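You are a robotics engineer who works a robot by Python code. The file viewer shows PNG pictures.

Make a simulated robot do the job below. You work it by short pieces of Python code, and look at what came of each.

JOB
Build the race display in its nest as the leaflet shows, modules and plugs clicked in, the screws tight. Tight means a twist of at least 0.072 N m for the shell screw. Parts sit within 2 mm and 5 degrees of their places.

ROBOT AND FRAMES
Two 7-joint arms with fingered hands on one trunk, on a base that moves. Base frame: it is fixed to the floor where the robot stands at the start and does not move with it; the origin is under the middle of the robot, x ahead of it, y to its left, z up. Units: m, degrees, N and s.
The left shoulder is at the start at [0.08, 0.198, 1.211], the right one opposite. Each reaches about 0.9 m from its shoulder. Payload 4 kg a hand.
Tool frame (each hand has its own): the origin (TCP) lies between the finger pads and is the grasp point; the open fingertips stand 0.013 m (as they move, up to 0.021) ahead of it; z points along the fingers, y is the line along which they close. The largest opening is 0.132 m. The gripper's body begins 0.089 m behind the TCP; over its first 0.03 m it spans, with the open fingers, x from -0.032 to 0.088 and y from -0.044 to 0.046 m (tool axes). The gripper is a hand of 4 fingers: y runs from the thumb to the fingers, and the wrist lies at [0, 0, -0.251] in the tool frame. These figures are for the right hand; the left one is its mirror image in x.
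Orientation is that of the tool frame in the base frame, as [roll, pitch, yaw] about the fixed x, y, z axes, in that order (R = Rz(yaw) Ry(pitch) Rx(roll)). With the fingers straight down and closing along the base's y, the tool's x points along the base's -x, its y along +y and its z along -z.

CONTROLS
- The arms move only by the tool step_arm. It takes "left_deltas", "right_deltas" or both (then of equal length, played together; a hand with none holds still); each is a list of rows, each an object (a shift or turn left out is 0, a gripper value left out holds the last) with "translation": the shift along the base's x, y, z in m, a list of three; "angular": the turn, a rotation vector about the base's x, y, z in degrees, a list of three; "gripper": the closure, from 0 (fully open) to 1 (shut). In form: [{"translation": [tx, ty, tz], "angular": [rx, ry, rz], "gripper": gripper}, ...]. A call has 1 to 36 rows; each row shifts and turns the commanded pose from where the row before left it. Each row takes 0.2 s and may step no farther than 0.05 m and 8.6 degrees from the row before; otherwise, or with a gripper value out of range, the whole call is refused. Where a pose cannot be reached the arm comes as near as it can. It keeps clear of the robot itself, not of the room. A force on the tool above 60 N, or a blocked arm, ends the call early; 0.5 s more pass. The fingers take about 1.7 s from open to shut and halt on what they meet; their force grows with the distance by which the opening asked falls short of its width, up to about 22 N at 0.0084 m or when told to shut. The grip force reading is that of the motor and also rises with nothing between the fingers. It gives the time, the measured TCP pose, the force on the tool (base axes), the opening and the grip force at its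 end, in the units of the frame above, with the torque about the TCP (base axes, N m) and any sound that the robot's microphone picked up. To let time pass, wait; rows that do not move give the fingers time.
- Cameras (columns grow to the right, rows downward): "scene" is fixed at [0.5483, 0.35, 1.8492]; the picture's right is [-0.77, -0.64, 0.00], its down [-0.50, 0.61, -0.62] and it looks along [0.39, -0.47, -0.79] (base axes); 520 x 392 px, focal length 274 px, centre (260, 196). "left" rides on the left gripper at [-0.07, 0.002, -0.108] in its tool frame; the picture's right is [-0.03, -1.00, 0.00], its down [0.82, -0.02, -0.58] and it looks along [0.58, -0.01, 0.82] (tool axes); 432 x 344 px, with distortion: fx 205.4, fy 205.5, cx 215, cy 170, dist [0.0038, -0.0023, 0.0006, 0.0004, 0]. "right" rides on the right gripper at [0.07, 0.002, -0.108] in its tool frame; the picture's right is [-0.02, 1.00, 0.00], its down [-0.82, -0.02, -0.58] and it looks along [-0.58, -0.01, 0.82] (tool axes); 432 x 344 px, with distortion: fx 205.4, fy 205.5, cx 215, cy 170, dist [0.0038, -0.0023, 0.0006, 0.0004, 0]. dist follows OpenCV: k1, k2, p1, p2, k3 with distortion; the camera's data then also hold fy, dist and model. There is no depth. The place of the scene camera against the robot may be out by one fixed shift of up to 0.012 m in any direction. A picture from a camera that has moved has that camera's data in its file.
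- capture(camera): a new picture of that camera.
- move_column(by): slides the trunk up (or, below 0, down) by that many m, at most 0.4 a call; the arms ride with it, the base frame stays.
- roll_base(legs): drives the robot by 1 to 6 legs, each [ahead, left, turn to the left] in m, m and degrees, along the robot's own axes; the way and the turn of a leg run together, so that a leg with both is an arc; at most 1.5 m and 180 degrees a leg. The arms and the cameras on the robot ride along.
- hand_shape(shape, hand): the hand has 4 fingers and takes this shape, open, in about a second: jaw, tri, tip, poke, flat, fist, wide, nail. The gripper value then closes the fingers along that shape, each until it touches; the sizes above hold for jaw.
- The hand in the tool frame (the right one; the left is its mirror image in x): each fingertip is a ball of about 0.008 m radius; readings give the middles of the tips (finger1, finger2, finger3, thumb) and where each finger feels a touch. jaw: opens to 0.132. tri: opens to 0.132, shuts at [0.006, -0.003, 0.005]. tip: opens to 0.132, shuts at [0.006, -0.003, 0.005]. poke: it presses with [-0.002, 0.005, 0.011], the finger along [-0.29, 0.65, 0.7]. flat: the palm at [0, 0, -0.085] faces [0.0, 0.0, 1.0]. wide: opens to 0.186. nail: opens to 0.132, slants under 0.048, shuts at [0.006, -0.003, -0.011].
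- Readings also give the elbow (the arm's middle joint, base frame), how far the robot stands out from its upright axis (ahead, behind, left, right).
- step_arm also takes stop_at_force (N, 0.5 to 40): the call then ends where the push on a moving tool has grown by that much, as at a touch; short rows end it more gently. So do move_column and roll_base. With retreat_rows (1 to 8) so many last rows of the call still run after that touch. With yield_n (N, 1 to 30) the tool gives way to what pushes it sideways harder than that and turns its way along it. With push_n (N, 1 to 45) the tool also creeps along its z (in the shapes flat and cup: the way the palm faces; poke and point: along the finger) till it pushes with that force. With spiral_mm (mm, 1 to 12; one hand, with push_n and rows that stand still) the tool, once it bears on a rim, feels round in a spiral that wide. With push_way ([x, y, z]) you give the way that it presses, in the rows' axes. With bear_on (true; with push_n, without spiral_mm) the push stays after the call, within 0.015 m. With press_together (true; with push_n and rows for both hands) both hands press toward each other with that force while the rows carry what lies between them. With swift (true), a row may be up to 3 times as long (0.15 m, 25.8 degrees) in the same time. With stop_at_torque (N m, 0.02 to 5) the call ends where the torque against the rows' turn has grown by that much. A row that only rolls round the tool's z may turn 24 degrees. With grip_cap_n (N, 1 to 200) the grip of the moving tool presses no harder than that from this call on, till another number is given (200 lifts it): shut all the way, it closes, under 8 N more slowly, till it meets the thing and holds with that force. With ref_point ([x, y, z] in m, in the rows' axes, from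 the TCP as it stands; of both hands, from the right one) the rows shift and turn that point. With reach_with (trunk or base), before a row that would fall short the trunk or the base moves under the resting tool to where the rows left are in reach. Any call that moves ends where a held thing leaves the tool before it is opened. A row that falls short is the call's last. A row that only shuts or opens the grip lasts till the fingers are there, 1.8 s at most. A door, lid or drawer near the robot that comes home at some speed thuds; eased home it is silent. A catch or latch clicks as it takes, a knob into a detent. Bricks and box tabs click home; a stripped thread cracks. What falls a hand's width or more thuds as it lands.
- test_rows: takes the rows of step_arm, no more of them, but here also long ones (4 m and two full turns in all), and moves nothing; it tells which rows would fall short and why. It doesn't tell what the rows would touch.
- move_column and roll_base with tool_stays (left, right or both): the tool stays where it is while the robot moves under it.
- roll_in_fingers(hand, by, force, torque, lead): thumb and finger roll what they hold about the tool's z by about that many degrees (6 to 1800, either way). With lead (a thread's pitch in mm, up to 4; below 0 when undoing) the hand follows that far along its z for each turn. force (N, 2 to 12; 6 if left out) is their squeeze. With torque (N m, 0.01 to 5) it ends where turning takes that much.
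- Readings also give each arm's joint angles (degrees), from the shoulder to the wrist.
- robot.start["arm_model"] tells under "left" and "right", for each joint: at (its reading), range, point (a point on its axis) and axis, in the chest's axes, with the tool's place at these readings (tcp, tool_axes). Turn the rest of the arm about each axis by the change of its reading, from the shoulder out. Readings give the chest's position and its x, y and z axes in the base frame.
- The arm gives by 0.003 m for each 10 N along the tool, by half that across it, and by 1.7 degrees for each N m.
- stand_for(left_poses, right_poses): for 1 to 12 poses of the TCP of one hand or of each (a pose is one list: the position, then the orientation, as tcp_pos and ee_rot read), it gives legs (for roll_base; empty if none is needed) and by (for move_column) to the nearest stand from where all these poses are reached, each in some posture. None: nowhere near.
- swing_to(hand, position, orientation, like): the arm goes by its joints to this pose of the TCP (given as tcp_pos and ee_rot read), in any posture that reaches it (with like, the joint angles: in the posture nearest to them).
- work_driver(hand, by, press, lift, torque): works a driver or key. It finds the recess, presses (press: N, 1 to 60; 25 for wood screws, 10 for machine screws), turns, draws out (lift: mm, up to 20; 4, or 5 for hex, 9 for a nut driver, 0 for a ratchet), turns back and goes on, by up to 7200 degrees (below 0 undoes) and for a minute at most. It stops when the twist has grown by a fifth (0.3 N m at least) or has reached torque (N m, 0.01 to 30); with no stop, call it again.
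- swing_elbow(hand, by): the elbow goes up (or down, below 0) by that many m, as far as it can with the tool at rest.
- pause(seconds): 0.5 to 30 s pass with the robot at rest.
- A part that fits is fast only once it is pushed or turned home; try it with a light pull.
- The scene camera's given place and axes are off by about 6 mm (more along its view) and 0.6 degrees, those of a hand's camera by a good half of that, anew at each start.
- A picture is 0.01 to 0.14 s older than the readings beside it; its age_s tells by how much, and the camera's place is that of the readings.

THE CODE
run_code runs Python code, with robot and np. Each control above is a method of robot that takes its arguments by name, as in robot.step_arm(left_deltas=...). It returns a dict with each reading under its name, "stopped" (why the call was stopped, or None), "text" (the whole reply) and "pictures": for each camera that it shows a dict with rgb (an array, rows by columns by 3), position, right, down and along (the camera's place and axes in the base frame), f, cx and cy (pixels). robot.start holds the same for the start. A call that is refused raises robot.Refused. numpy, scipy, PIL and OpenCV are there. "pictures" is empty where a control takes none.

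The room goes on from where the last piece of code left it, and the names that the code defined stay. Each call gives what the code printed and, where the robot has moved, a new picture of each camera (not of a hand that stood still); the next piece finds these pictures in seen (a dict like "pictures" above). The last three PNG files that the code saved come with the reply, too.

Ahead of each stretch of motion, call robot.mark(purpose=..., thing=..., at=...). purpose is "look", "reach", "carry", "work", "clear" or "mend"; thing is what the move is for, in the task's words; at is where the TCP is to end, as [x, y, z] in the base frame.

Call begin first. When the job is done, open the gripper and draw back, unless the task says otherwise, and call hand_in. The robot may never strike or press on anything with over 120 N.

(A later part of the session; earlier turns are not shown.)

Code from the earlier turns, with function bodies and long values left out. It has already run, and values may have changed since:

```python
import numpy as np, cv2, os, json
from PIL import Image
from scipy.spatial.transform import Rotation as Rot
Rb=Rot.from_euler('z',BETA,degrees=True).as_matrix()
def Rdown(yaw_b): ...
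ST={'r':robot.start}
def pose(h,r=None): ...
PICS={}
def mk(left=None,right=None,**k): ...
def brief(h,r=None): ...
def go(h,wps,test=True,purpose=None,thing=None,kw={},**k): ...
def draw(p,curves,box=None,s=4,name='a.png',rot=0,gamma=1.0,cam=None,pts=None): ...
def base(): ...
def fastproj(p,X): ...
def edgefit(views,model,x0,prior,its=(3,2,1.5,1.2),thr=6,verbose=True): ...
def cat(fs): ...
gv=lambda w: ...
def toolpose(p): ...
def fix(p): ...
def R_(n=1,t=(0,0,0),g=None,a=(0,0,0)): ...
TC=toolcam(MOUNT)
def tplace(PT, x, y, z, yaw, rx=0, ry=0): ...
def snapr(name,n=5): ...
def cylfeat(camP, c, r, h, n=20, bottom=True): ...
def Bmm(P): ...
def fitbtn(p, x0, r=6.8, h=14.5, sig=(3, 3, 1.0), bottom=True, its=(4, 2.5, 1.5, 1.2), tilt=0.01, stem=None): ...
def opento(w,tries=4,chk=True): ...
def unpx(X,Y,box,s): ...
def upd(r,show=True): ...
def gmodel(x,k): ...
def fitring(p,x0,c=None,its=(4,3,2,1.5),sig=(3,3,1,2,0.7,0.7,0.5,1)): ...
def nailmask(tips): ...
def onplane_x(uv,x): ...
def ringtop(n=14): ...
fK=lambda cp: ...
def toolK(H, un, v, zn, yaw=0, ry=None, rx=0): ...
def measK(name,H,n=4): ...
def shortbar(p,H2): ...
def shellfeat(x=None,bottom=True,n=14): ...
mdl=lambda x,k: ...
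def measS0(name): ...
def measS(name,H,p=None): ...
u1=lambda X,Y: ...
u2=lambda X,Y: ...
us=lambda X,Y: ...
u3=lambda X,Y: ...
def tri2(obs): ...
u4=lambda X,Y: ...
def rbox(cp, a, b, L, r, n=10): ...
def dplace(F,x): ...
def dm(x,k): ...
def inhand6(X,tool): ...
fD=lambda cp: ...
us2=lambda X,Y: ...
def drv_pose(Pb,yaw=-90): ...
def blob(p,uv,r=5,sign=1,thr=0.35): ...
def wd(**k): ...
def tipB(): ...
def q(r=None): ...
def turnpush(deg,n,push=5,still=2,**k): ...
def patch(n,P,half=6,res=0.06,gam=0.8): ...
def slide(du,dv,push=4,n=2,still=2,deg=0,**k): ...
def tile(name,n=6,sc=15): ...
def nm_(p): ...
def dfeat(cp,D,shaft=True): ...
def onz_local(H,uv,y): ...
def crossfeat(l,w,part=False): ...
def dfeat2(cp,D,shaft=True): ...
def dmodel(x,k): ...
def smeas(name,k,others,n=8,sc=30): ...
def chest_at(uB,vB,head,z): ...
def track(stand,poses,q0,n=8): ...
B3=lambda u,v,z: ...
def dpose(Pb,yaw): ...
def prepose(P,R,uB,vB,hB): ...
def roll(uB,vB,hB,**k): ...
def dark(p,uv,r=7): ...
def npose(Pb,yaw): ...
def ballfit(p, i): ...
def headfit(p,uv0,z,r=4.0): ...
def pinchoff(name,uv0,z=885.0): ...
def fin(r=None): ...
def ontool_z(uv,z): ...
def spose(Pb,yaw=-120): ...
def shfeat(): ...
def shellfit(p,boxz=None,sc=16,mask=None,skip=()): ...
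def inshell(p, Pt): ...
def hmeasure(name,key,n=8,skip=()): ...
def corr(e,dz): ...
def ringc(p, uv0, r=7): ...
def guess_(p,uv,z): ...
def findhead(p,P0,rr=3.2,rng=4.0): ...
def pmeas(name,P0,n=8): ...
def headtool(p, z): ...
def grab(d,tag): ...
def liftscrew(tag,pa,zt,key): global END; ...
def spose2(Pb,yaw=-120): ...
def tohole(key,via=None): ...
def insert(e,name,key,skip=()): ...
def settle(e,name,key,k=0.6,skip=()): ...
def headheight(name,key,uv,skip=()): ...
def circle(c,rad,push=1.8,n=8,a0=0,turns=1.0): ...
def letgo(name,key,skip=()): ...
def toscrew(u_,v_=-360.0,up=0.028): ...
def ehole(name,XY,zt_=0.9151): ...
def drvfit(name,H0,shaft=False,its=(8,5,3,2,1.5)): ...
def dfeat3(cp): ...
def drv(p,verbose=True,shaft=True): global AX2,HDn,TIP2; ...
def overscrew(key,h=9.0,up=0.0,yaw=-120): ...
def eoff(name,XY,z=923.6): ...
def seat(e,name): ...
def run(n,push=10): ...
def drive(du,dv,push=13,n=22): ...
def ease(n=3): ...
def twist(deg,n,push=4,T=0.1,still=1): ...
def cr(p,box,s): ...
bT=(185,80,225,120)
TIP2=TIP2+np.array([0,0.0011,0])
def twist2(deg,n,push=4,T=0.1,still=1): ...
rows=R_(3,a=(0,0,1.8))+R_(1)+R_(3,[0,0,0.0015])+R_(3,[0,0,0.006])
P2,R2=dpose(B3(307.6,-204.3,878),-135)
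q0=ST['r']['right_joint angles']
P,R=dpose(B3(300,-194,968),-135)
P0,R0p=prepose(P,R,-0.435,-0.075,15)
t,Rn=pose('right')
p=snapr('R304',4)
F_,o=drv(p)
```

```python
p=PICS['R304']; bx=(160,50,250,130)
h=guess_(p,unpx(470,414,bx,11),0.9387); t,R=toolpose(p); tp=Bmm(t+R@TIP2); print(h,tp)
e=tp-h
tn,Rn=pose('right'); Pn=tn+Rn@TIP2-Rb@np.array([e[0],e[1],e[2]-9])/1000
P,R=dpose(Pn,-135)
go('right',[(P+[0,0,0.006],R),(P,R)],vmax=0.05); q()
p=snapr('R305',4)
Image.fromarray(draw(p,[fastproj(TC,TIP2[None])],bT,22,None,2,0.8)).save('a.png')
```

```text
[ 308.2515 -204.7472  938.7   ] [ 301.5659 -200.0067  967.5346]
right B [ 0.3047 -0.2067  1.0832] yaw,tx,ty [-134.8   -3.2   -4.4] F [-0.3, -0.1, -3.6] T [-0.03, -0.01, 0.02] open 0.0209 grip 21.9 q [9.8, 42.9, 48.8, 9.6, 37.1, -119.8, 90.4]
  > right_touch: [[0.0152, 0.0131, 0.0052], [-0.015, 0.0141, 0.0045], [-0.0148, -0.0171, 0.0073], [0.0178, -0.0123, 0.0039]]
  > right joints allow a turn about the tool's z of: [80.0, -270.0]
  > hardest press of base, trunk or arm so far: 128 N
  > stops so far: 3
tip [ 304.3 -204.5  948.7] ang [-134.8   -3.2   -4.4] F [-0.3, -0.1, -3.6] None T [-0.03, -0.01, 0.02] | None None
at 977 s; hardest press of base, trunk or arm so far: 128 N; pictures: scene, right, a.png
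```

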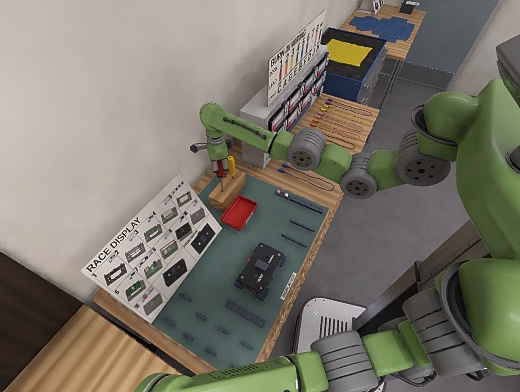

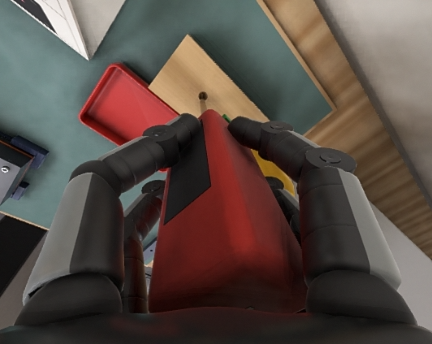

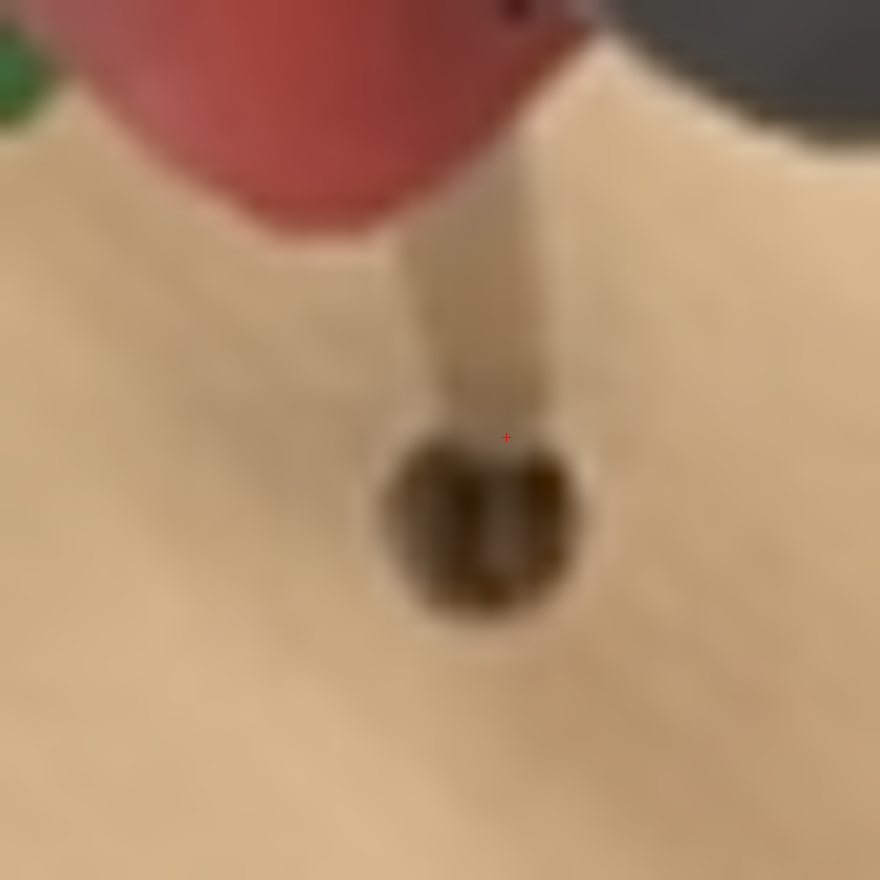

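```python
TIP2=TIP2+[0,0.0004,0]
e=eoff('R305',(482,520),938.7)
rows=R_(1,[-e[0]*0.7e-3,-e[1]*0.7e-3,-0.002])+R_(1,[-e[0]*0.3e-3,-e[1]*0.3e-3,-0.003])+R_(14,[0,0,-0.0045])+R_(3,[0,0,-0.002])
r=upd(robot.step_arm(right_deltas=rows,stop_at_force=3)); q()
p=snapr('R306',3)
```

```text
head [ 307.9 -204.7  938.7] tip rel. [-2.2  -0.16  9.66]
STOPPED: stopped in row 19 (right hand): the force on the tool changed by as much as was asked; the commanded pose now lies on the row's line, as far along as the tool got
tip [ 307.  -202.7  880. ] ang [-134.8   -3.3   -4.5] F [0.2, -0.4, -1.9] None T [-0.03, -0.04, 0.01] | stopped in row 19 (right hand): the force on the tool changed by as much as was asked; the commanded pose now lies on the row's line, as far along as the tool got None
at 981 s; hardest press of base, trunk or arm so far: 128 N; pictures: scene, right
```

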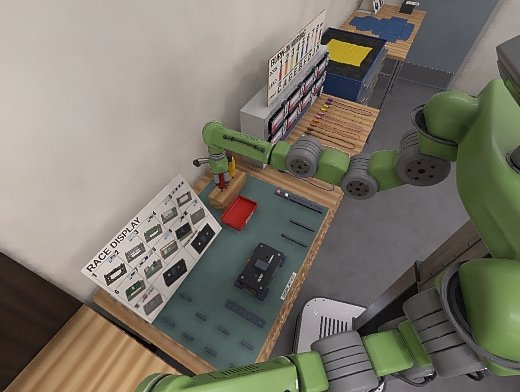

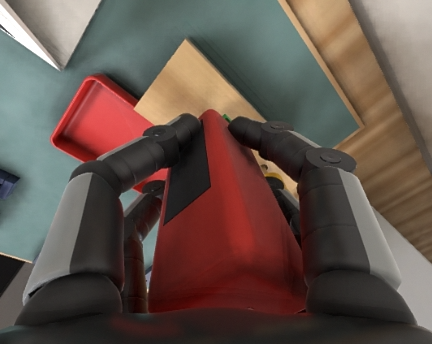

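```python
t,R=pose('right')
robot.mark(purpose='clear',thing='driver',at=[float(x) for x in t+[0,0,0.118]])
r=opento(0.066); print(r['right_contact_force'])
p=snapr('R307',2)
```

```text
pairs open 66.4 66.8 touch None
[0.3, 0.8, -0.2]
at 983 s; hardest press of base, trunk or arm so far: 128 N; pictures: scene, right
```

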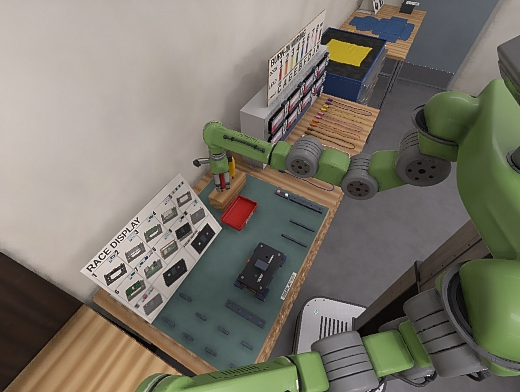

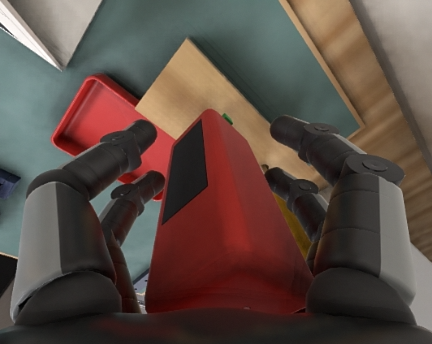

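```python
r=upd(robot.step_arm(right_deltas=R_(1,[0,0,0.008])+R_(1,[0,0,0.016])+R_(3,[0,0,0.026])+R_(1,[0,0,0.016]))); brief('right')
p=snapr('R308',3)
q0=ST['r']['right_joint angles']
def jpose(Pb,yaw,x=0.018): R=Rdown(yaw); return np.array(Pb)-R@np.array([x,0,0.005]),R
for stand in [(-0.4303,-0.0781,15.2,1.391),(-0.50,-0.02,0,1.391),(-0.55,-0.03,0,1.391),(-0.52,0.0,-5,1.391)]:
    print(stand)
    for yaw in (-180,):
        o=track(stand,[jpose(B3(112,-360,1050),yaw),jpose(B3(112,-360,882),yaw),jpose(B3(72,-360,882),yaw),jpose(B3(3.6,-35,960),yaw),jpose(B3(3.6,-35,922),yaw),jpose(B3(3.6,45,922),yaw)],q0)
```

```text
right B [ 0.3064 -0.2044  1.1312] yaw,tx,ty [-134.8   -3.2   -4.5] F [0.8, -0.6, -0.6] T [-0.02, 0.01, 0.01] open 0.0657 grip 0.0 q [9.8, 48.6, 51.3, 3.9, 39.1, -123.3, 92.4]
(-0.4303, -0.0781, 15.2, 1.391)
   [  94. -360. 1055.] err 12.1 q [  31.  -21.   95.   36.   58. -145.  132.] rule 0.031 dist 0.422
   [  94. -360.  887.] err 0.0 q [  31.  -17.   65.   46.   39. -117.  113.] rule 0.025 dist 0.482
   [  54. -360.  887.] err 0.0 q [  33.  -27.   70.   53.   40. -118.  112.] rule 0.041 dist 0.449
   [-14. -35. 965.] err 0.0 q [ -21.  -39.   92.   49.   46. -128.  172.] rule -0.039 dist 0.396
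   [-14. -35. 927.] err 0.0 q [ -21.  -37.   85.   50.   42. -121.  168.] rule -0.037 dist 0.414
   [-14.  45. 927.] err 0.0 q [ -30.  -23.   84.   33.   39. -116.  172.] rule -0.032 dist 0.460
(-0.5, -0.02, 0, 1.391)
   [  94. -360. 1055.] err 0.0 q [  16.   22.   75.    2.   43. -123.  117.] rule -0.017 dist 0.539
   [  94. -360.  887.] err 0.0 q [ 16.  22.  49.  10.  30. -98. 104.] rule -0.017 dist 0.589
   [  54. -360.  887.] err 0.0 q [  17.    8.   63.   14.   32. -102.  105.] rule -0.006 dist 0.555
   [-14. -35. 965.] err 0.0 q [ -24.  -12.   93.   12.   38. -114.  152.] rule -0.015 dist 0.476
   [-14. -35. 927.] err 0.0 q [ -24.  -11.   87.   13.   35. -108.  149.] rule -0.014 dist 0.492
   [-14.  45. 927.] err 0.0 q [ -33.    2.   77.    8.   34. -106.  157.] rule 0.003 dist 0.527
(-0.55, -0.03, 0, 1.391)
   [  94. -360. 1055.] err 0.0 q [  13.   39.   55.    2.   40. -119.  117.] rule -0.024 dist 0.584
   [  94. -360.  887.] err 0.0 q [ 13.  45.  21.  11.  28. -92. 104.] rule -0.027 dist 0.631
   [  54. -360.  887.] err 0.0 q [ 14.  25.  44.  14.  31. -99. 106.] rule -0.017 dist 0.595
   [-14. -35. 965.] err 0.0 q [ -23.    5.   77.   11.   38. -114.  151.] rule 0.006 dist 0.523
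   [-14. -35. 927.] err 0.0 q [ -23.    6.   71.   13.   35. -108.  148.] rule 0.006 dist 0.537
   [-14.  45. 927.] err 0.0 q [ -31.   19.   59.    8.   33. -105.  154.] rule 0.028 dist 0.571
(-0.52, 0.0, -5, 1.391)
   [  94. -360. 1055.] err 0.0 q [  11.   36.   58.    2.   41. -119.  115.] rule -0.019 dist 0.578
   [  94. -360.  887.] err 0.0 q [ 11.  41.  26.  10.  28. -94. 102.] rule -0.021 dist 0.625
   [  54. -360.  887.] err 0.0 q [  12.   23.   47.   14.   31. -100.  104.] rule -0.013 dist 0.590
   [-14. -35. 965.] err 0.0 q [ -26.   -2.   83.   13.   38. -115.  149.] rule -0.003 dist 0.504
   [-14. -35. 927.] err 0.0 q [ -26.   -2.   77.   14.   35. -109.  146.] rule -0.002 dist 0.518
   [-14.  45. 927.] err 0.0 q [ -34.   11.   67.   10.   34. -106.  153.] rule 0.017 dist 0.550
at 985 s; hardest press of base, trunk or arm so far: 128 N; pictures: scene, right
```

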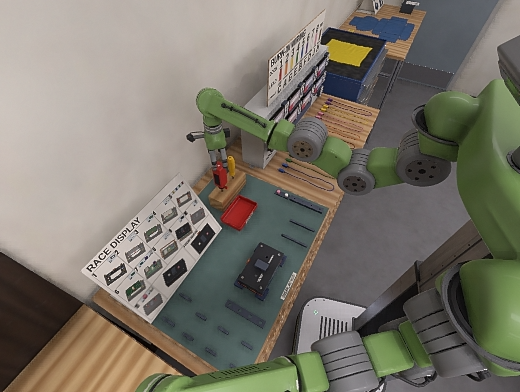

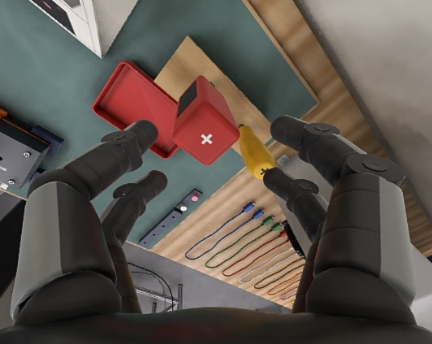

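```python
P,R=jpose(B3(112,-360.5,955),-100)
o=track((-0.52,-0.015,-2,1.391),[(P,R),jpose(B3(112,-360,882),-100),jpose(B3(3.6,-35,922),-100),jpose(B3(72,-360,882),-100,-0.018),jpose(B3(3.6,45,922),-100,-0.018)],ST['r']['right_joint angles'])
robot.mark(purpose='reach',thing='plug',at=[float(x) for x in jpose(B3(112,-360,882),-100)[0]])
roll(-0.52,-0.015,-2)
go('right',[(P,R,gv(0.028))])
p=snapr('R309',5)
```

```text
[ 109. -378.  960.] err 0.0 q [  14.   37.   35.   20.   36. -112.   30.] rule -0.025 dist 0.605
   [ 109. -378.  887.] err 0.0 q [ 14.  44.  18.  19.  29. -97.  23.] rule -0.029 dist 0.631
   [  0. -53. 927.] err 0.0 q [ -22.   -0.   65.   31.   40. -118.   70.] rule -0.000 dist 0.520
   [  75. -342.  887.] err 0.0 q [  12.   24.   38.   25.   33. -105.   29.] rule -0.014 dist 0.593
   [  7.  63. 927.] err 0.0 q [ -34.   19.   51.   21.   36. -111.   78.] rule 0.030 dist 0.572
base B [-0.5195 -0.0161] head -2.1 R shoulder [-0.451  -0.213   1.3916]
right B [ 0.1463 -0.3559  1.1298] yaw,tx,ty [-152.    -4.5   -3.3] F [-0.2, 0.3, 0.7] T [0.0, -0.04, 0.01] open 0.0657 grip 0.0 q [9.8, 48.7, 51.0, 3.9, 39.1, -123.3, 92.3]
right B [ 0.1089 -0.3795  0.959 ] yaw,tx,ty [-100.2    0.3    0. ] F [-0.7, -0.8, 0.0] T [-0.03, 0.01, 0.01] open 0.0277 grip 0.1 q [14.5, 37.7, 35.4, 17.8, 36.1, -110.5, 29.3]
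  > right joints allow a turn about the tool's z of: [140.0, -200.0]
  > hardest press of base, trunk or arm so far: 128 N
  > stops so far: 3
at 989 s; hardest press of base, trunk or arm so far: 128 N; pictures: scene, right, left
```

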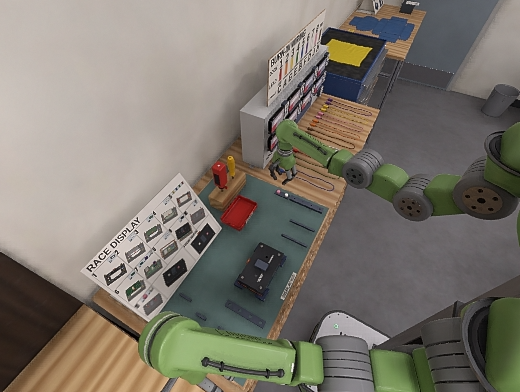

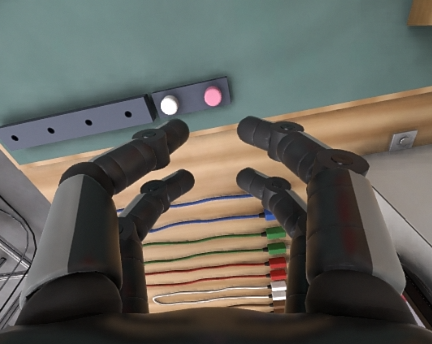

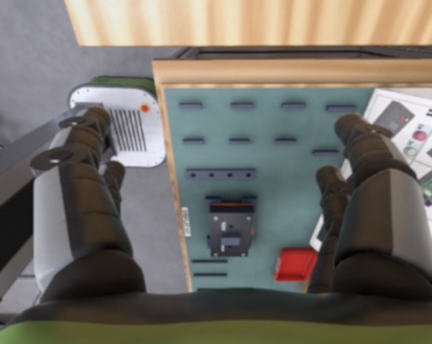

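```python
p=PICS['R309']
Image.fromarray(cr(p,(135,65,245,130),11)).save('a.png')
Image.fromarray(np.hstack([cr(PICS['R303'],(375,20,432,100),10),cr(PICS['R290'],(375,90,432,170),10)])).save('b.png')
Image.fromarray(np.hstack([cr(PICS['R298'],(322,0,432,90),6),cr(PICS['S300'],(155,205,225,265),9)])).save('c.png')
```

```text
at 989 s; hardest press of base, trunk or arm so far: 128 N; pictures: a.png, b.png, c.png
```

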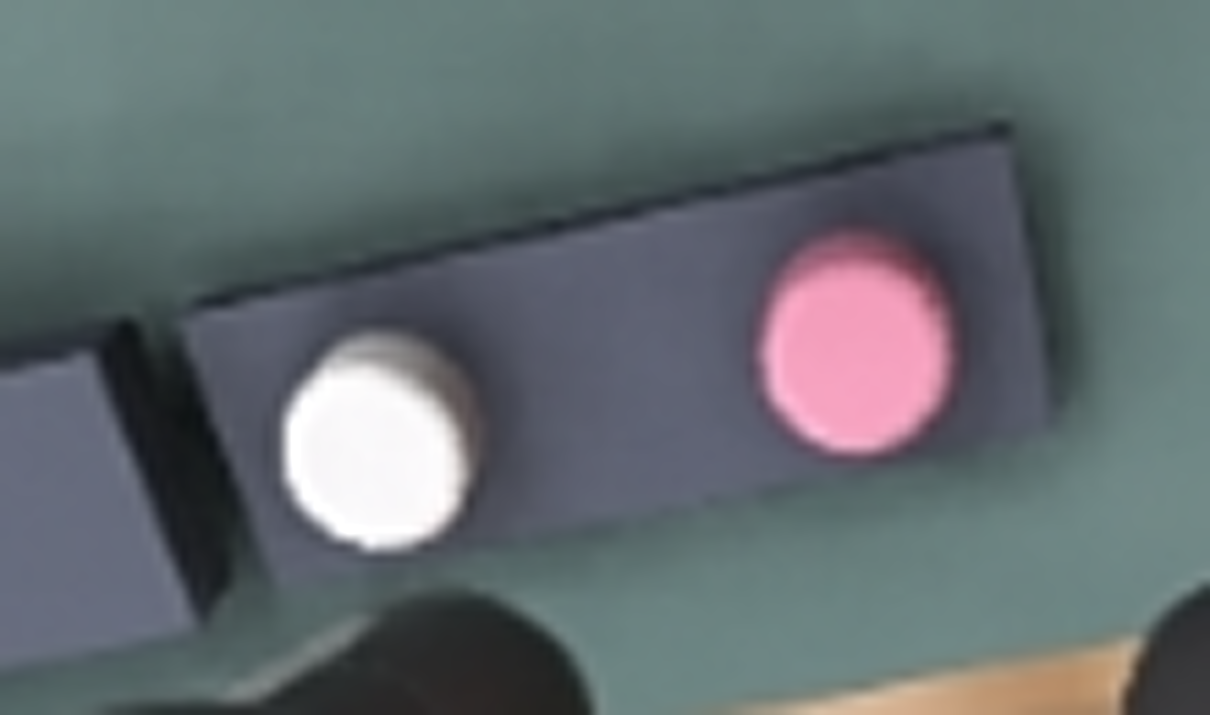

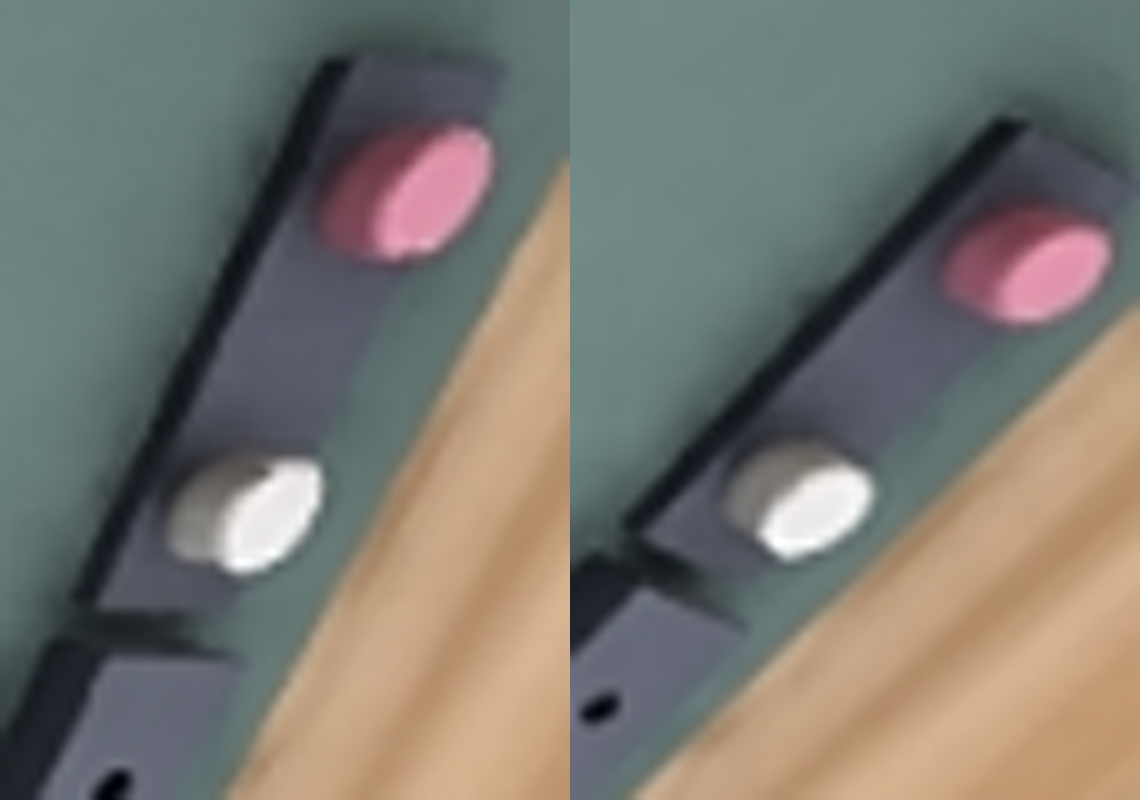

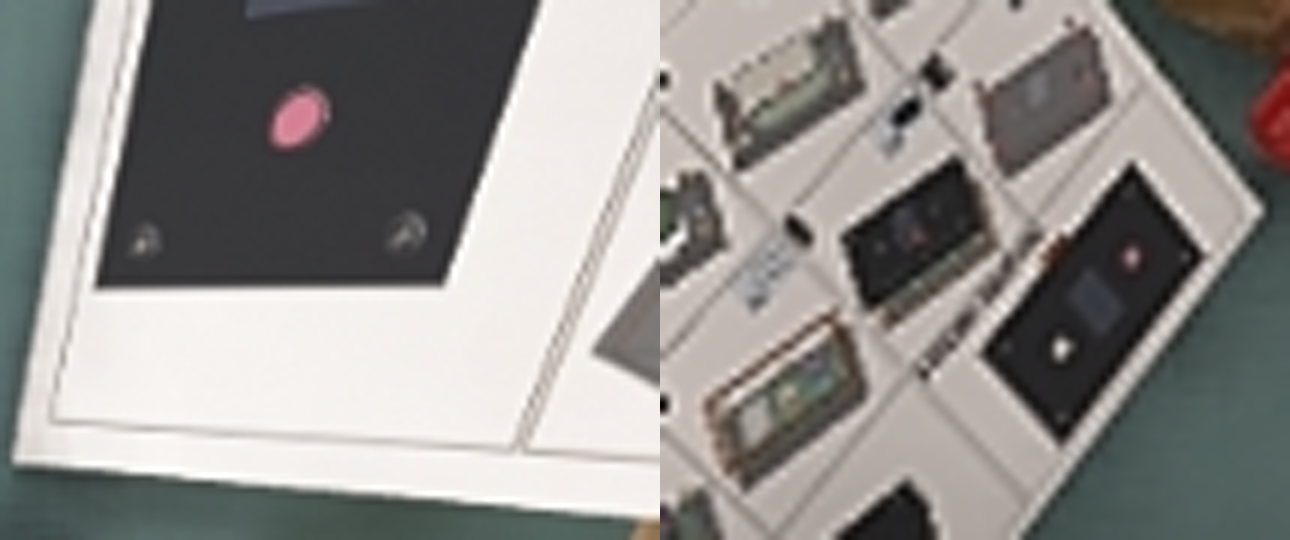

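```python
names=['R309','R303','R290','R308']
cams=[fix(PICS[n]) for n in names]
def mkq(n):
    q_=dict(PICS[n]); return q_
def pmodel(x,k):
    cp=Bmm(cams[k]['position']); Fs=[]
    off=np.zeros(3) if k==0 else np.r_[x[7+2*(k-1):9+2*(k-1)],0]
    for c in ((x[0],x[1],x[4]),(x[2],x[3],x[4])):
        Fs.append(cylfeat(cp,np.array(c)+off,x[5],x[6]))
    F=cat(Fs); return np.array([B3(*p_) for p_ in F[0]]),F[1]@Rb.T
pk=guess_(PICS['R309'],np.array([135+857/11-0.5,65+358/11-0.5]),0.885); wh=guess_(PICS['R309'],np.array([135+376/11-0.5,65+455/11-0.5]),0.885); print(pk,wh)
for n,box,XY in [('R303',(375,20),(437,190)),('R290',(375,90),(1057-570,272))]:
    print(n,guess_(PICS[n],np.array([box[0]+XY[0]/10-0.5,box[1]+XY[1]/10-0.5]),0.885))
x0=np.r_[pk[:2],wh[:2],885,7.7,9.5,np.zeros(6)]
x,sd,obs=edgefit([(mkq(n),(lambda x,c=c:c)) for n,c in zip(names,cams)],pmodel,x0,lambda x:(x-x0)/np.r_[3,3,3,3,2,1,3,[1.5]*6],its=(3,2,1.5,1.2),thr=5)
print(x.round(2),sd.round(2))
ims=[draw(PICS['R309'],[fastproj(cams[0],pmodel(x,0)[0])],(145,75,235,125),12,None,2,0.7)]
Image.fromarray(ims[0]).save('a.png')
Image.fromarray(draw(PICS['R303'],[fastproj(cams[1],pmodel(x,1)[0])],(375,20,432,100),12,None,2,0.7)).save('b.png')
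```

```text
[ 112.7354 -360.7038  885.    ] [  73.2212 -360.2779  885.    ]
R303 [ 113.6752 -360.2534  885.    ]
R290 [ 114.0599 -360.3071  885.    ]
view 0 n 82 / 88 med px 0.13
view 1 n 86 / 88 med px 0.16
view 2 n 81 / 88 med px 0.11
view 3 n 70 / 88 med px 0.21
[ 112.63 -360.88   72.8  -360.57  884.67    7.19    8.33    0.32    0.33    0.62    0.33    0.16    0.75] [0.13 0.29 0.27 0.28 0.93 0.07 0.32 0.19 0.72 0.21 0.82 0.6  0.43]
at 989 s; hardest press of base, trunk or arm so far: 128 N; pictures: a.png, b.png
```

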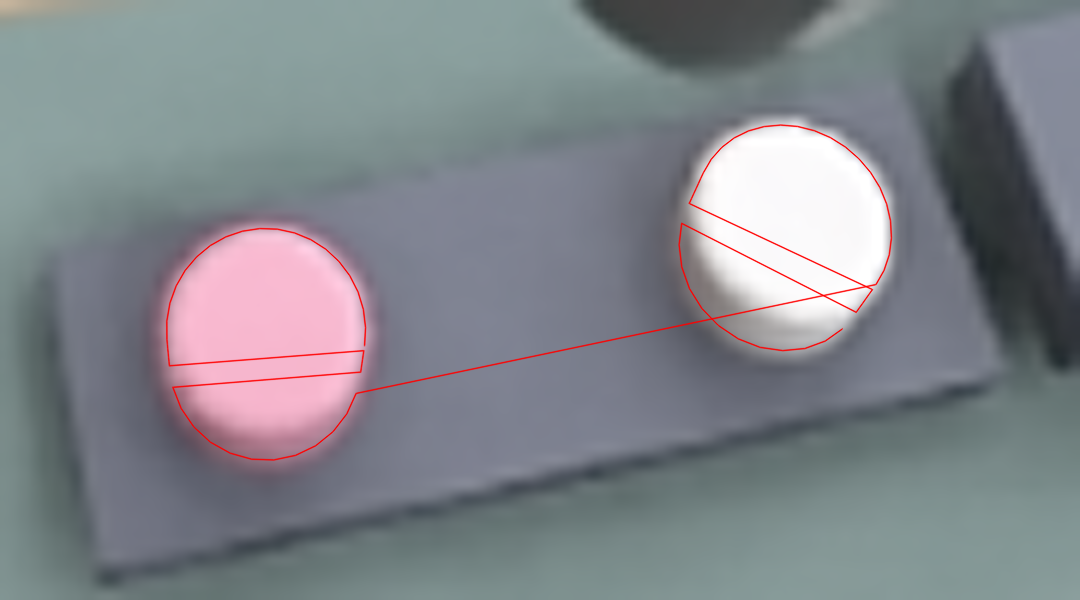

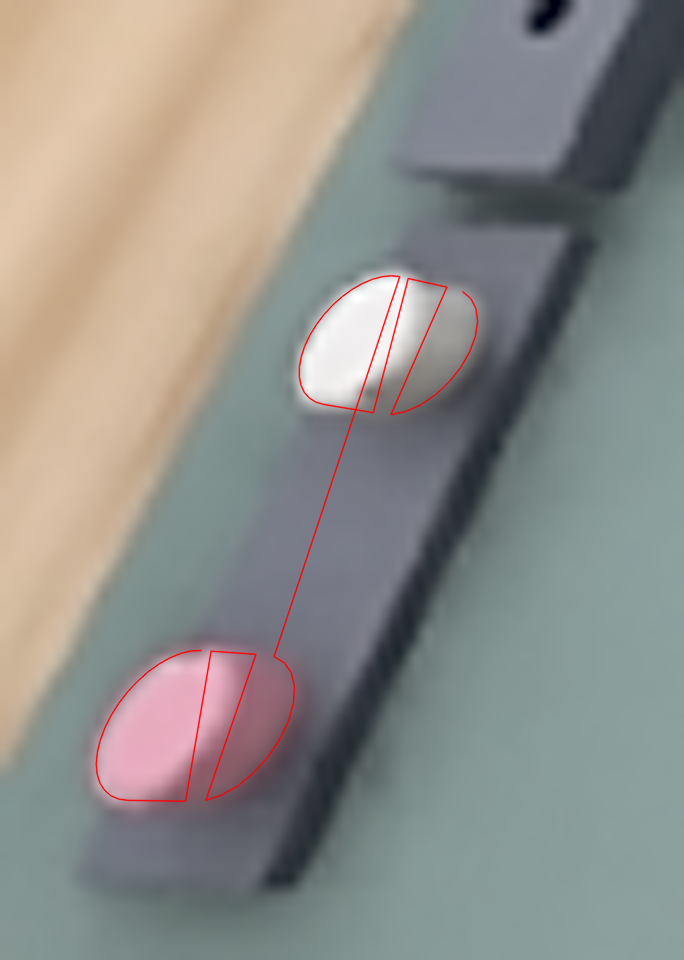

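```python
for k,v in PICS.items():
    if k[0]=='R' and 'tips' in v and k[1:].isdigit() and 225<=int(k[1:])<=280:
        T=v['tips']*1000
        if T[0,2]<-3: print(k,T.round(1).tolist())
```

```text
R231 [[18.0, 17.0, -11.3], [-18.1, 16.9, -11.3], [-18.4, -17.3, -11.3], [17.3, -19.7, -10.5]]
R232 [[18.0, 17.0, -11.3], [-18.1, 16.9, -11.3], [-18.4, -17.3, -11.3], [17.3, -19.7, -10.5]]
R233 [[18.3, 17.3, -11.1], [-18.1, 17.8, -11.1], [-17.4, -17.5, -11.5], [17.1, -17.2, -9.8]]
R234 [[18.3, 17.3, -11.1], [-18.1, 17.8, -11.1], [-17.4, -17.5, -11.5], [17.1, -17.2, -9.8]]
R235 [[17.8, 10.1, -10.8], [-18.2, 7.2, -9.9], [-18.3, -7.2, -10.1], [17.8, -11.2, -10.3]]
R236 [[17.8, 10.1, -10.8], [-18.6, 6.0, -11.6], [-18.1, -5.7, -12.0], [17.3, -10.8, -12.1]]
R237 [[18.5, 9.2, -11.5], [-18.6, 6.0, -11.6], [-18.1, -5.7, -12.0], [17.3, -10.8, -12.1]]
R238 [[18.5, 9.2, -11.5], [-18.6, 6.0, -11.6], [-18.1, -5.7, -12.0], [17.3, -10.8, -12.1]]
R239 [[18.5, 9.2, -11.5], [-18.6, 6.0, -11.6], [-18.1, -5.7, -12.0], [17.3, -10.8, -12.1]]
R240 [[18.5, 9.2, -11.5], [-18.6, 6.0, -11.6], [-18.1, -5.7, -12.0], [17.3, -10.8, -12.1]]
R241 [[18.5, 9.2, -11.5], [-18.6, 6.0, -11.6], [-18.1, -5.7, -12.0], [17.3, -10.8, -12.1]]
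R242 [[18.5, 9.2, -11.5], [-18.6, 6.0, -11.6], [-18.1, -5.7, -12.0], [17.3, -10.8, -12.1]]
R243 [[18.5, 9.2, -11.5], [-18.6, 6.0, -11.6], [-18.1, -5.7, -12.0], [17.3, -10.8, -12.1]]
R244 [[17.9, 8.8, -10.0], [-18.6, 6.0, -11.6], [-18.1, -5.7, -12.0], [17.3, -10.8, -12.1]]
R245 [[18.1, 17.4, -11.0], [-17.3, 16.5, -10.8], [-18.0, -18.1, -10.6], [17.3, -17.7, -11.0]]
R246 [[18.1, 17.4, -11.0], [-17.3, 16.5, -10.8], [-18.0, -18.1, -10.6], [17.3, -17.7, -11.0]]
R248 [[18.1, 9.0, -9.9], [-18.4, 5.1, -12.3], [-18.4, -5.5, -12.2], [18.3, -10.2, -10.5]]
R249 [[18.1, 9.0, -9.9], [-18.4, 5.1, -12.3], [-18.4, -5.5, -12.2], [18.3, -10.2, -10.5]]
R250 [[18.1, 9.0, -9.9], [-18.4, 5.1, -12.3], [-18.4, -5.5, -12.2], [18.7, -10.3, -11.6]]
R251 [[18.4, 9.1, -10.9], [-18.4, 5.1, -12.3], [-18.4, -5.5, -12.2], [18.7, -10.3, -11.6]]
R252 [[18.4, 9.1, -10.9], [-18.4, 5.1, -12.3], [-18.4, -5.5, -12.2], [18.7, -10.3, -11.6]]
R253 [[18.4, 9.1, -10.9], [-18.4, 5.1, -12.3], [-18.4, -5.5, -12.2], [18.7, -10.3, -11.6]]
R254 [[17.8, 9.0, -10.0], [-18.4, 5.1, -12.3], [-18.4, -5.5, -12.2], [18.0, -9.6, -11.2]]
R255 [[17.5, 17.7, -10.6], [-17.4, 18.0, -11.5], [-17.5, -18.2, -11.0], [18.2, -18.0, -11.0]]
R256 [[17.5, 17.7, -10.6], [-18.7, 17.7, -9.6], [-17.5, -18.2, -11.0], [18.2, -18.0, -11.0]]
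R258 [[17.2, 9.0, -10.7], [-17.3, 5.5, -12.1], [-18.0, -6.8, -11.3], [19.1, -9.7, -10.3]]
R259 [[17.2, 9.0, -10.7], [-18.1, 5.3, -12.4], [-17.4, -5.1, -12.0], [19.5, -9.6, -10.8]]
R260 [[17.6, 17.8, -10.2], [-18.1, 17.4, -11.6], [-17.8, -18.4, -11.1], [19.1, -18.2, -11.2]]
R261 [[17.6, 17.8, -10.2], [-18.1, 17.4, -11.6], [-17.8, -18.4, -11.1], [19.1, -18.2, -11.2]]
R263 [[17.8, 8.8, -10.8], [-17.9, 5.3, -11.5], [-18.5, -5.7, -10.6], [18.5, -9.9, -9.6]]
R264 [[17.8, 8.8, -10.8], [-17.9, 5.3, -11.5], [-18.5, -5.7, -10.6], [18.5, -9.9, -9.6]]
R265 [[17.8, 8.8, -10.8], [-17.9, 5.3, -11.5], [-18.5, -5.7, -10.6], [18.5, -9.9, -9.6]]
R266 [[17.8, 8.8, -10.8], [-17.9, 5.3, -11.5], [-18.5, -5.7, -10.6], [17.6, -9.4, -11.3]]
R267 [[17.6, 18.0, -9.6], [-18.1, 16.9, -9.6], [-17.9, -18.2, -10.6], [17.4, -18.1, -10.7]]
R268 [[18.4, 37.7, -3.1], [-17.8, 37.6, -2.6], [-18.9, -38.4, -2.4], [17.6, -38.3, -2.8]]
at 989 s; hardest press of base, trunk or arm so far: 128 N; pictures: none, as the robot has not moved
```

```python
PK=np.array([112.6,-360.9]); WH=np.array([72.8,-360.6]); HT=875.9
P,R=npose(B3(*PK,HT+15),-55)
robot.mark(purpose='reach',thing='pink plug',at=[float(x) for x in npose(B3(*PK,HT),-55)[0]])
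r=upd(robot.hand_shape(shape='nail',hand='right'))
t,R0_=pose('right')
go('right',[(P+[0,0,0.03],R,gv(0.035)),(P,R,gv(0.025))],vmax=0.06)
r=opento(0.025,1,False)
p=snapr('R310',5); print(p['tips']*1000)
```

```text
right B [ 0.1242 -0.3789  0.8876] yaw,tx,ty [-54.7  -0.2  -0.3] F [0.2, 0.8, -0.4] T [-0.01, 0.0, 0.02] open 0.0275 grip 4.5 q [13.9, 55.5, 3.8, 18.2, 27.3, -92.0, -23.9]
  > right joints allow a turn about the tool's z of: [200.0, -150.0]
  > hardest press of base, trunk or arm so far: 128 N
  > stops so far: 3
pairs open 25.4 24.2 touch None
[[ 17.6  20.6 -10.5]
 [-17.7  19.6 -10.4]
 [-18.  -20.6  -9.6]
 [ 18.3 -20.8 -10.8]]
at 993 s; hardest press of base, trunk or arm so far: 128 N; pictures: scene, right
```

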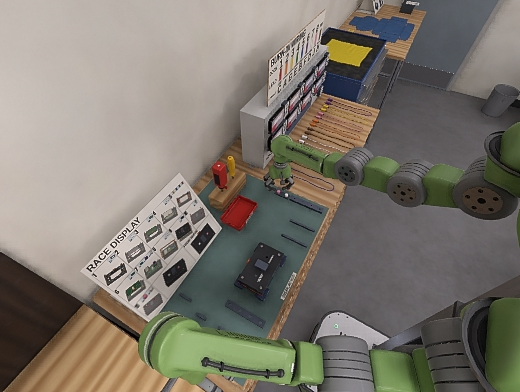

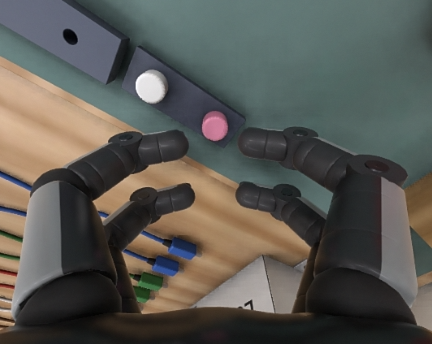

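```python
p=PICS['R310']
t,R=toolpose(p); x0=R.T@(B3(*PK,884.7)-t)*1000; print(x0)
xw=R.T@(B3(*WH,884.7)-t)*1000; print(xw)
def plugfit(p,x0,sig=(3,3,0.7),tilt=0.01,**k):
    q_=dict(p); q_.pop('mask',None)
    return fitbtn(q_,x0,r=7.2,h=8.35,sig=sig,tilt=tilt,**k)
x,sd,F,o=plugfit(p,x0); print(x.round(2),sd.round(2))
x2,sd2,F2,o2=plugfit(p,xw); print(x2.round(2),sd2.round(2), np.linalg.norm(x[:2]-x2[:2]))
Image.fromarray(draw(p,[fastproj(TC,F[0]),fastproj(TC,F2[0])],(120,55,290,175),6,None,2,0.7)).save('a.png')
print(robot.test_rows(right_deltas=R_(4,[0,0,-0.0045]))['text'])
```

```text
[20.0988  0.5332  3.4259]
[ 43.2409 -31.8471   3.1247]
view 0 n 44 / 44 med px 0.24
[21.09  0.82  2.41  0.    0.  ] [0.26 0.08 0.56 0.01 0.01]
view 0 n 44 / 44 med px 0.23
[ 43.92 -31.14   2.05   0.     0.  ] [0.13 0.18 0.52 0.01 0.01] 39.27517841225996
right hand would fall short: row 4 (row 4: the arm is stretched; short by 0.005 m and 0.0 degrees; the last pose is in reach with the trunk moved by -0.05 m; with reach_with the robot looks for a place from which the rows are in reach)
right fingertips at the last pose, as now bent (base frame): [[1.005, -0.289, 0.881], [1.03, -0.315, 0.881], [1.002, -0.344, 0.881], [0.976, -0.32, 0.881]]
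at 993 s; hardest press of base, trunk or arm so far: 128 N; pictures: scene, a.png
```

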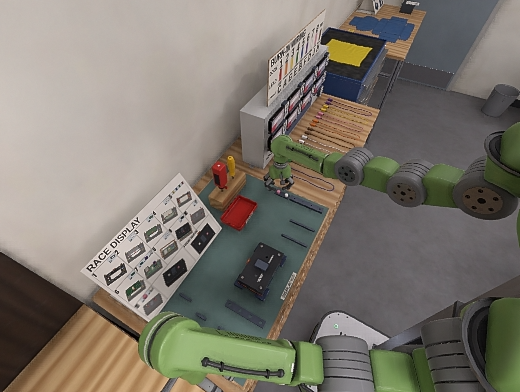

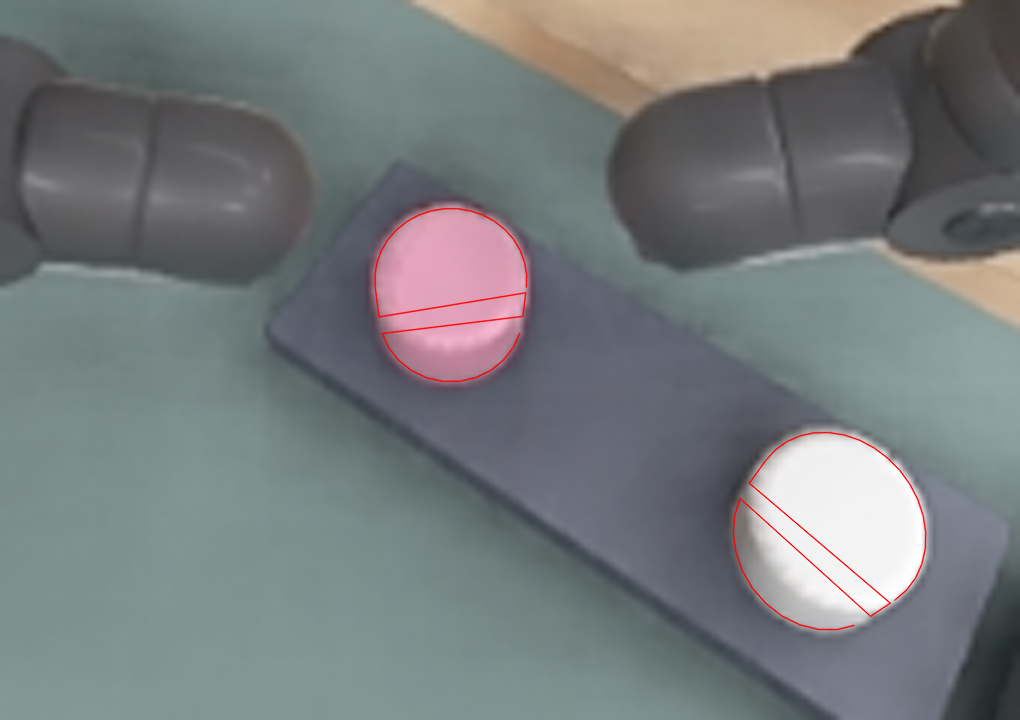

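```python
r=upd(robot.move_column(by=-0.04,tool_stays='right')); brief('right'); base()
p=snapr('R311',5)
def two(p,xa,xb,r0=7.3):
    q_=dict(p); q_.pop('mask',None)
    def model(x,k):
        Fs=[]
        for c in (x[0:2],x[2:4]):
            M=np.diag([-1.,1,-1]); cp=M.T@(TC['position']*1000-np.r_[c,x[4]])
            Fs.append(tplace(cylfeat(cp,[0,0,0],x[5],8.4),c[0],c[1],x[4],0,0,0))
        return cat(Fs)
    x0=np.r_[xa[:2],xb[:2],xa[2],r0]
    x,sd,o=edgefit([(q_,lambda x:TC)],model,x0,lambda x:np.r_[(x-x0)/np.r_[3,3,3,3,1.5,0.5],(np.linalg.norm(x[:2]-x[2:4])-39.95)/0.1],its=(4,2.5,1.5,1.2),thr=6)
    print(x.round(2),sd.round(2)); return x
t,R=toolpose(p); xa=R.T@(B3(*PK,884.7)-t)*1000; xb=R.T@(B3(*WH,884.7)-t)*1000; print(xa,xb)
x=two(p,xa,xb); print(Bmm(t+R@np.r_[x[:2],x[4]]/1000))
```

```text
right B [ 0.1211 -0.3759  0.8875] yaw,tx,ty [-54.8  -0.4  -0.3] F [-0.6, -0.2, 0.3] T [0.0, -0.01, -0.03] open 0.0249 grip 0.0 q [13.9, 47.5, 11.7, 27.3, 32.5, -103.9, -18.6]
base B [-0.5194 -0.0161] head -2.1 R shoulder [-0.4489 -0.2142  1.3656]
[18.1883  1.5174  2.9364] [ 41.3818 -30.8268   2.7085]
view 0 n 87 / 88 med px 0.12
[ 19.4    1.84  42.45 -30.77   4.49   7.45] [0.16 0.07 0.12 0.12 0.4  0.05]
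[ 112.1722 -359.7353  883.1409]
at 995 s; hardest press of base, trunk or arm so far: 128 N; pictures: scene, left
```

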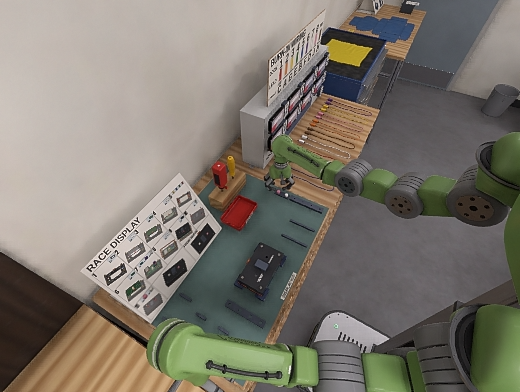

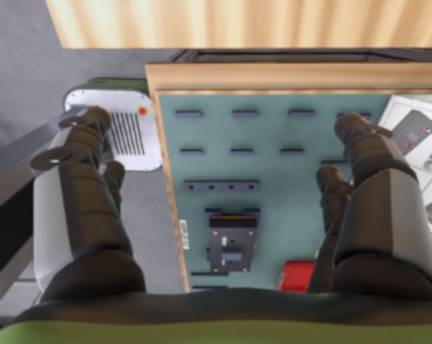

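```python
t,R=pose('right'); d=Rb.T@R@np.array([x[0]-18.1,x[1]+0.2,0])
r=upd(robot.step_arm(right_deltas=R_(1,[d[0]*0.6e-3,d[1]*0.6e-3,-0.002])+R_(1,[d[0]*0.4e-3,d[1]*0.4e-3,-0.004])+R_(1,[0,0,-0.004])+R_(1,[0,0,-0.002]))); brief('right')
p=snapr('R312',4)
x=two(p,np.array([18.1,-0.2,x[4]-12]),np.array([x[2]-1.3,x[3]-2,0]),7.45); print(p['tips']*1000)
```

```text
right B [ 0.1225 -0.3753  0.8769] yaw,tx,ty [-54.8  -0.4  -0.3] F [0.8, 0.9, -0.3] T [0.01, 0.02, 0.02] open 0.0249 grip 0.1 q [13.6, 49.8, 8.4, 25.7, 30.8, -100.2, -20.0]
view 0 n 88 / 88 med px 0.16
[ 17.81  -0.48  40.97 -33.02  -7.42   7.42] [0.17 0.08 0.12 0.12 0.35 0.05]
[[ 17.6  20.6 -10.5]
 [-17.7  19.6 -10.4]
 [-18.  -20.6  -9.6]
 [ 18.3 -20.8 -10.8]]
at 996 s; hardest press of base, trunk or arm so far: 128 N; pictures: scene, right
```

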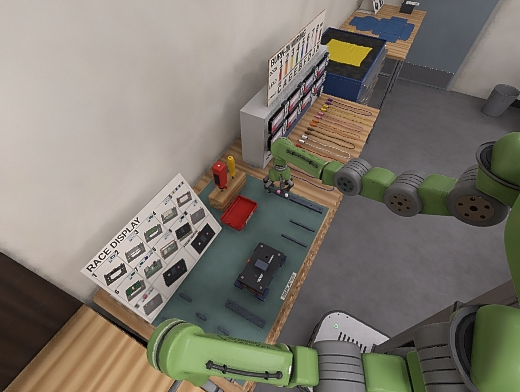

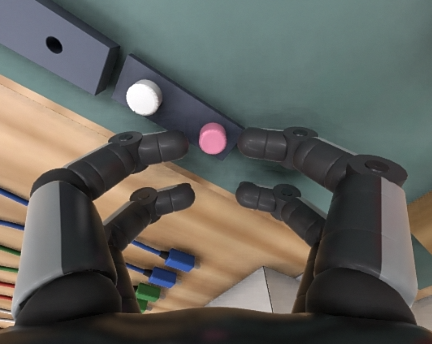

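```python
r=upd(robot.step_arm(right_deltas=R_(1,[0,0,-0.0015])+R_(5),push_n=2.5)); brief('right'); print(r.get('right_mean force'))
p=snapr('R313',4)
x=two(p,np.array([17.8,-0.5,x[4]-3.5]),np.array([x[2],x[3],0]),7.45); print(p['tips']*1000)
Image.fromarray(cr(p,(140,90,290,190),7)).save('a.png')
```

```text
right B [ 0.1228 -0.3758  0.8729] yaw,tx,ty [-54.8  -0.4  -0.4] F [0.0, 0.7, 3.9] T [0.05, 0.04, 0.02] open 0.0253 grip 0.1 q [13.6, 51.3, 6.5, 24.7, 30.1, -98.4, -20.8]
[-0.26, 0.03, 1.95]
view 0 n 88 / 88 med px 0.16
[ 17.78  -0.84  40.89 -33.43 -11.76   7.43] [0.16 0.07 0.13 0.12 0.34 0.05]
[[ 18.1  19.3 -11. ]
 [-17.7  19.6 -10.4]
 [-18.  -20.6  -9.6]
 [ 18.3 -20.8 -10.8]]
at 998 s; hardest press of base, trunk or arm so far: 128 N; pictures: scene, right, a.png
```

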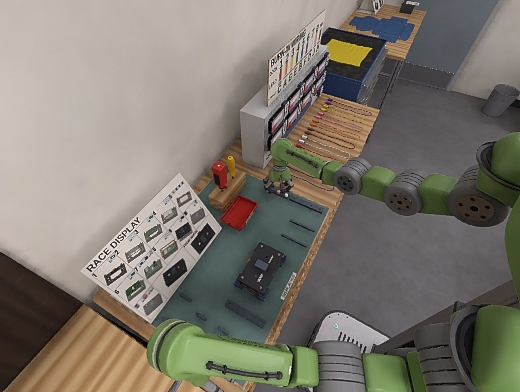

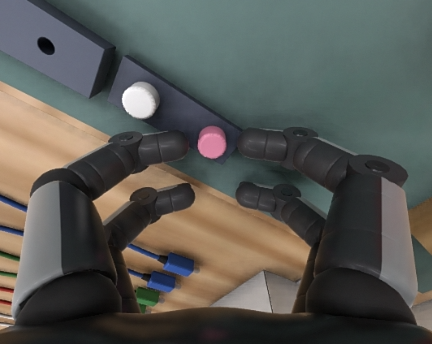

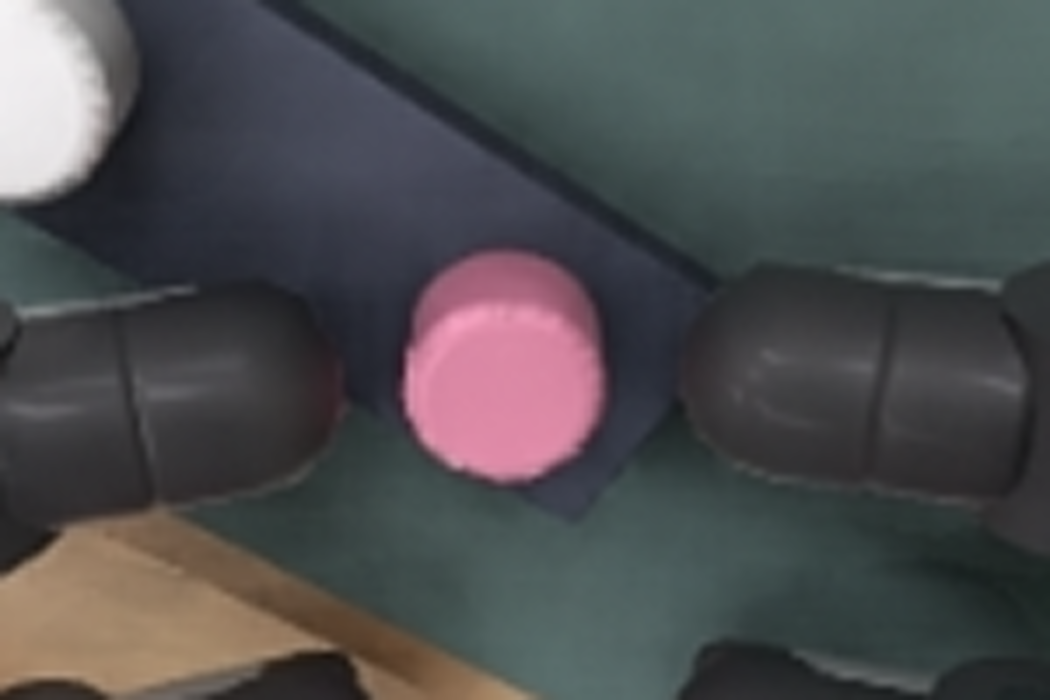

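```python
r=upd(robot.step_arm(right_deltas=R_(1,g=1.0)+R_(3),push_n=2.5,grip_cap_n=8)); brief('right'); print(r.get('right_mean force'),r.get('right_touch'))
p=snapr('R314',4)
x=two(p,np.array([17.8,-0.5,x[4]]),np.array([x[2],x[3],0]),7.45); print(p['tips']*1000)
Image.fromarray(cr(p,(140,90,290,190),7)).save('a.png')
```

```text
right B [ 0.1227 -0.3762  0.8728] yaw,tx,ty [-54.8  -0.3  -0.3] F [-0.3, -0.1, 1.6] T [0.03, 0.02, -0.02] open 0.008 grip 7.8 q [13.6, 51.2, 6.6, 24.7, 30.1, -98.5, -20.8]
[0.0, -0.54, 2.76] [[0.0178, 0.0113, -0.0064], None, None, [0.0196, -0.0128, -0.0044]]
view 0 n 88 / 88 med px 0.18
[ 17.32  -1.34  40.78 -33.65 -10.61   7.56] [0.17 0.08 0.13 0.12 0.34 0.05]
[[ 17.8  14.  -11.4]
 [-17.9   7.2 -10.9]
 [-18.1  -7.2  -9.3]
 [ 17.8 -15.8 -10.6]]
at 999 s; hardest press of base, trunk or arm so far: 128 N; pictures: scene, right, a.png
```

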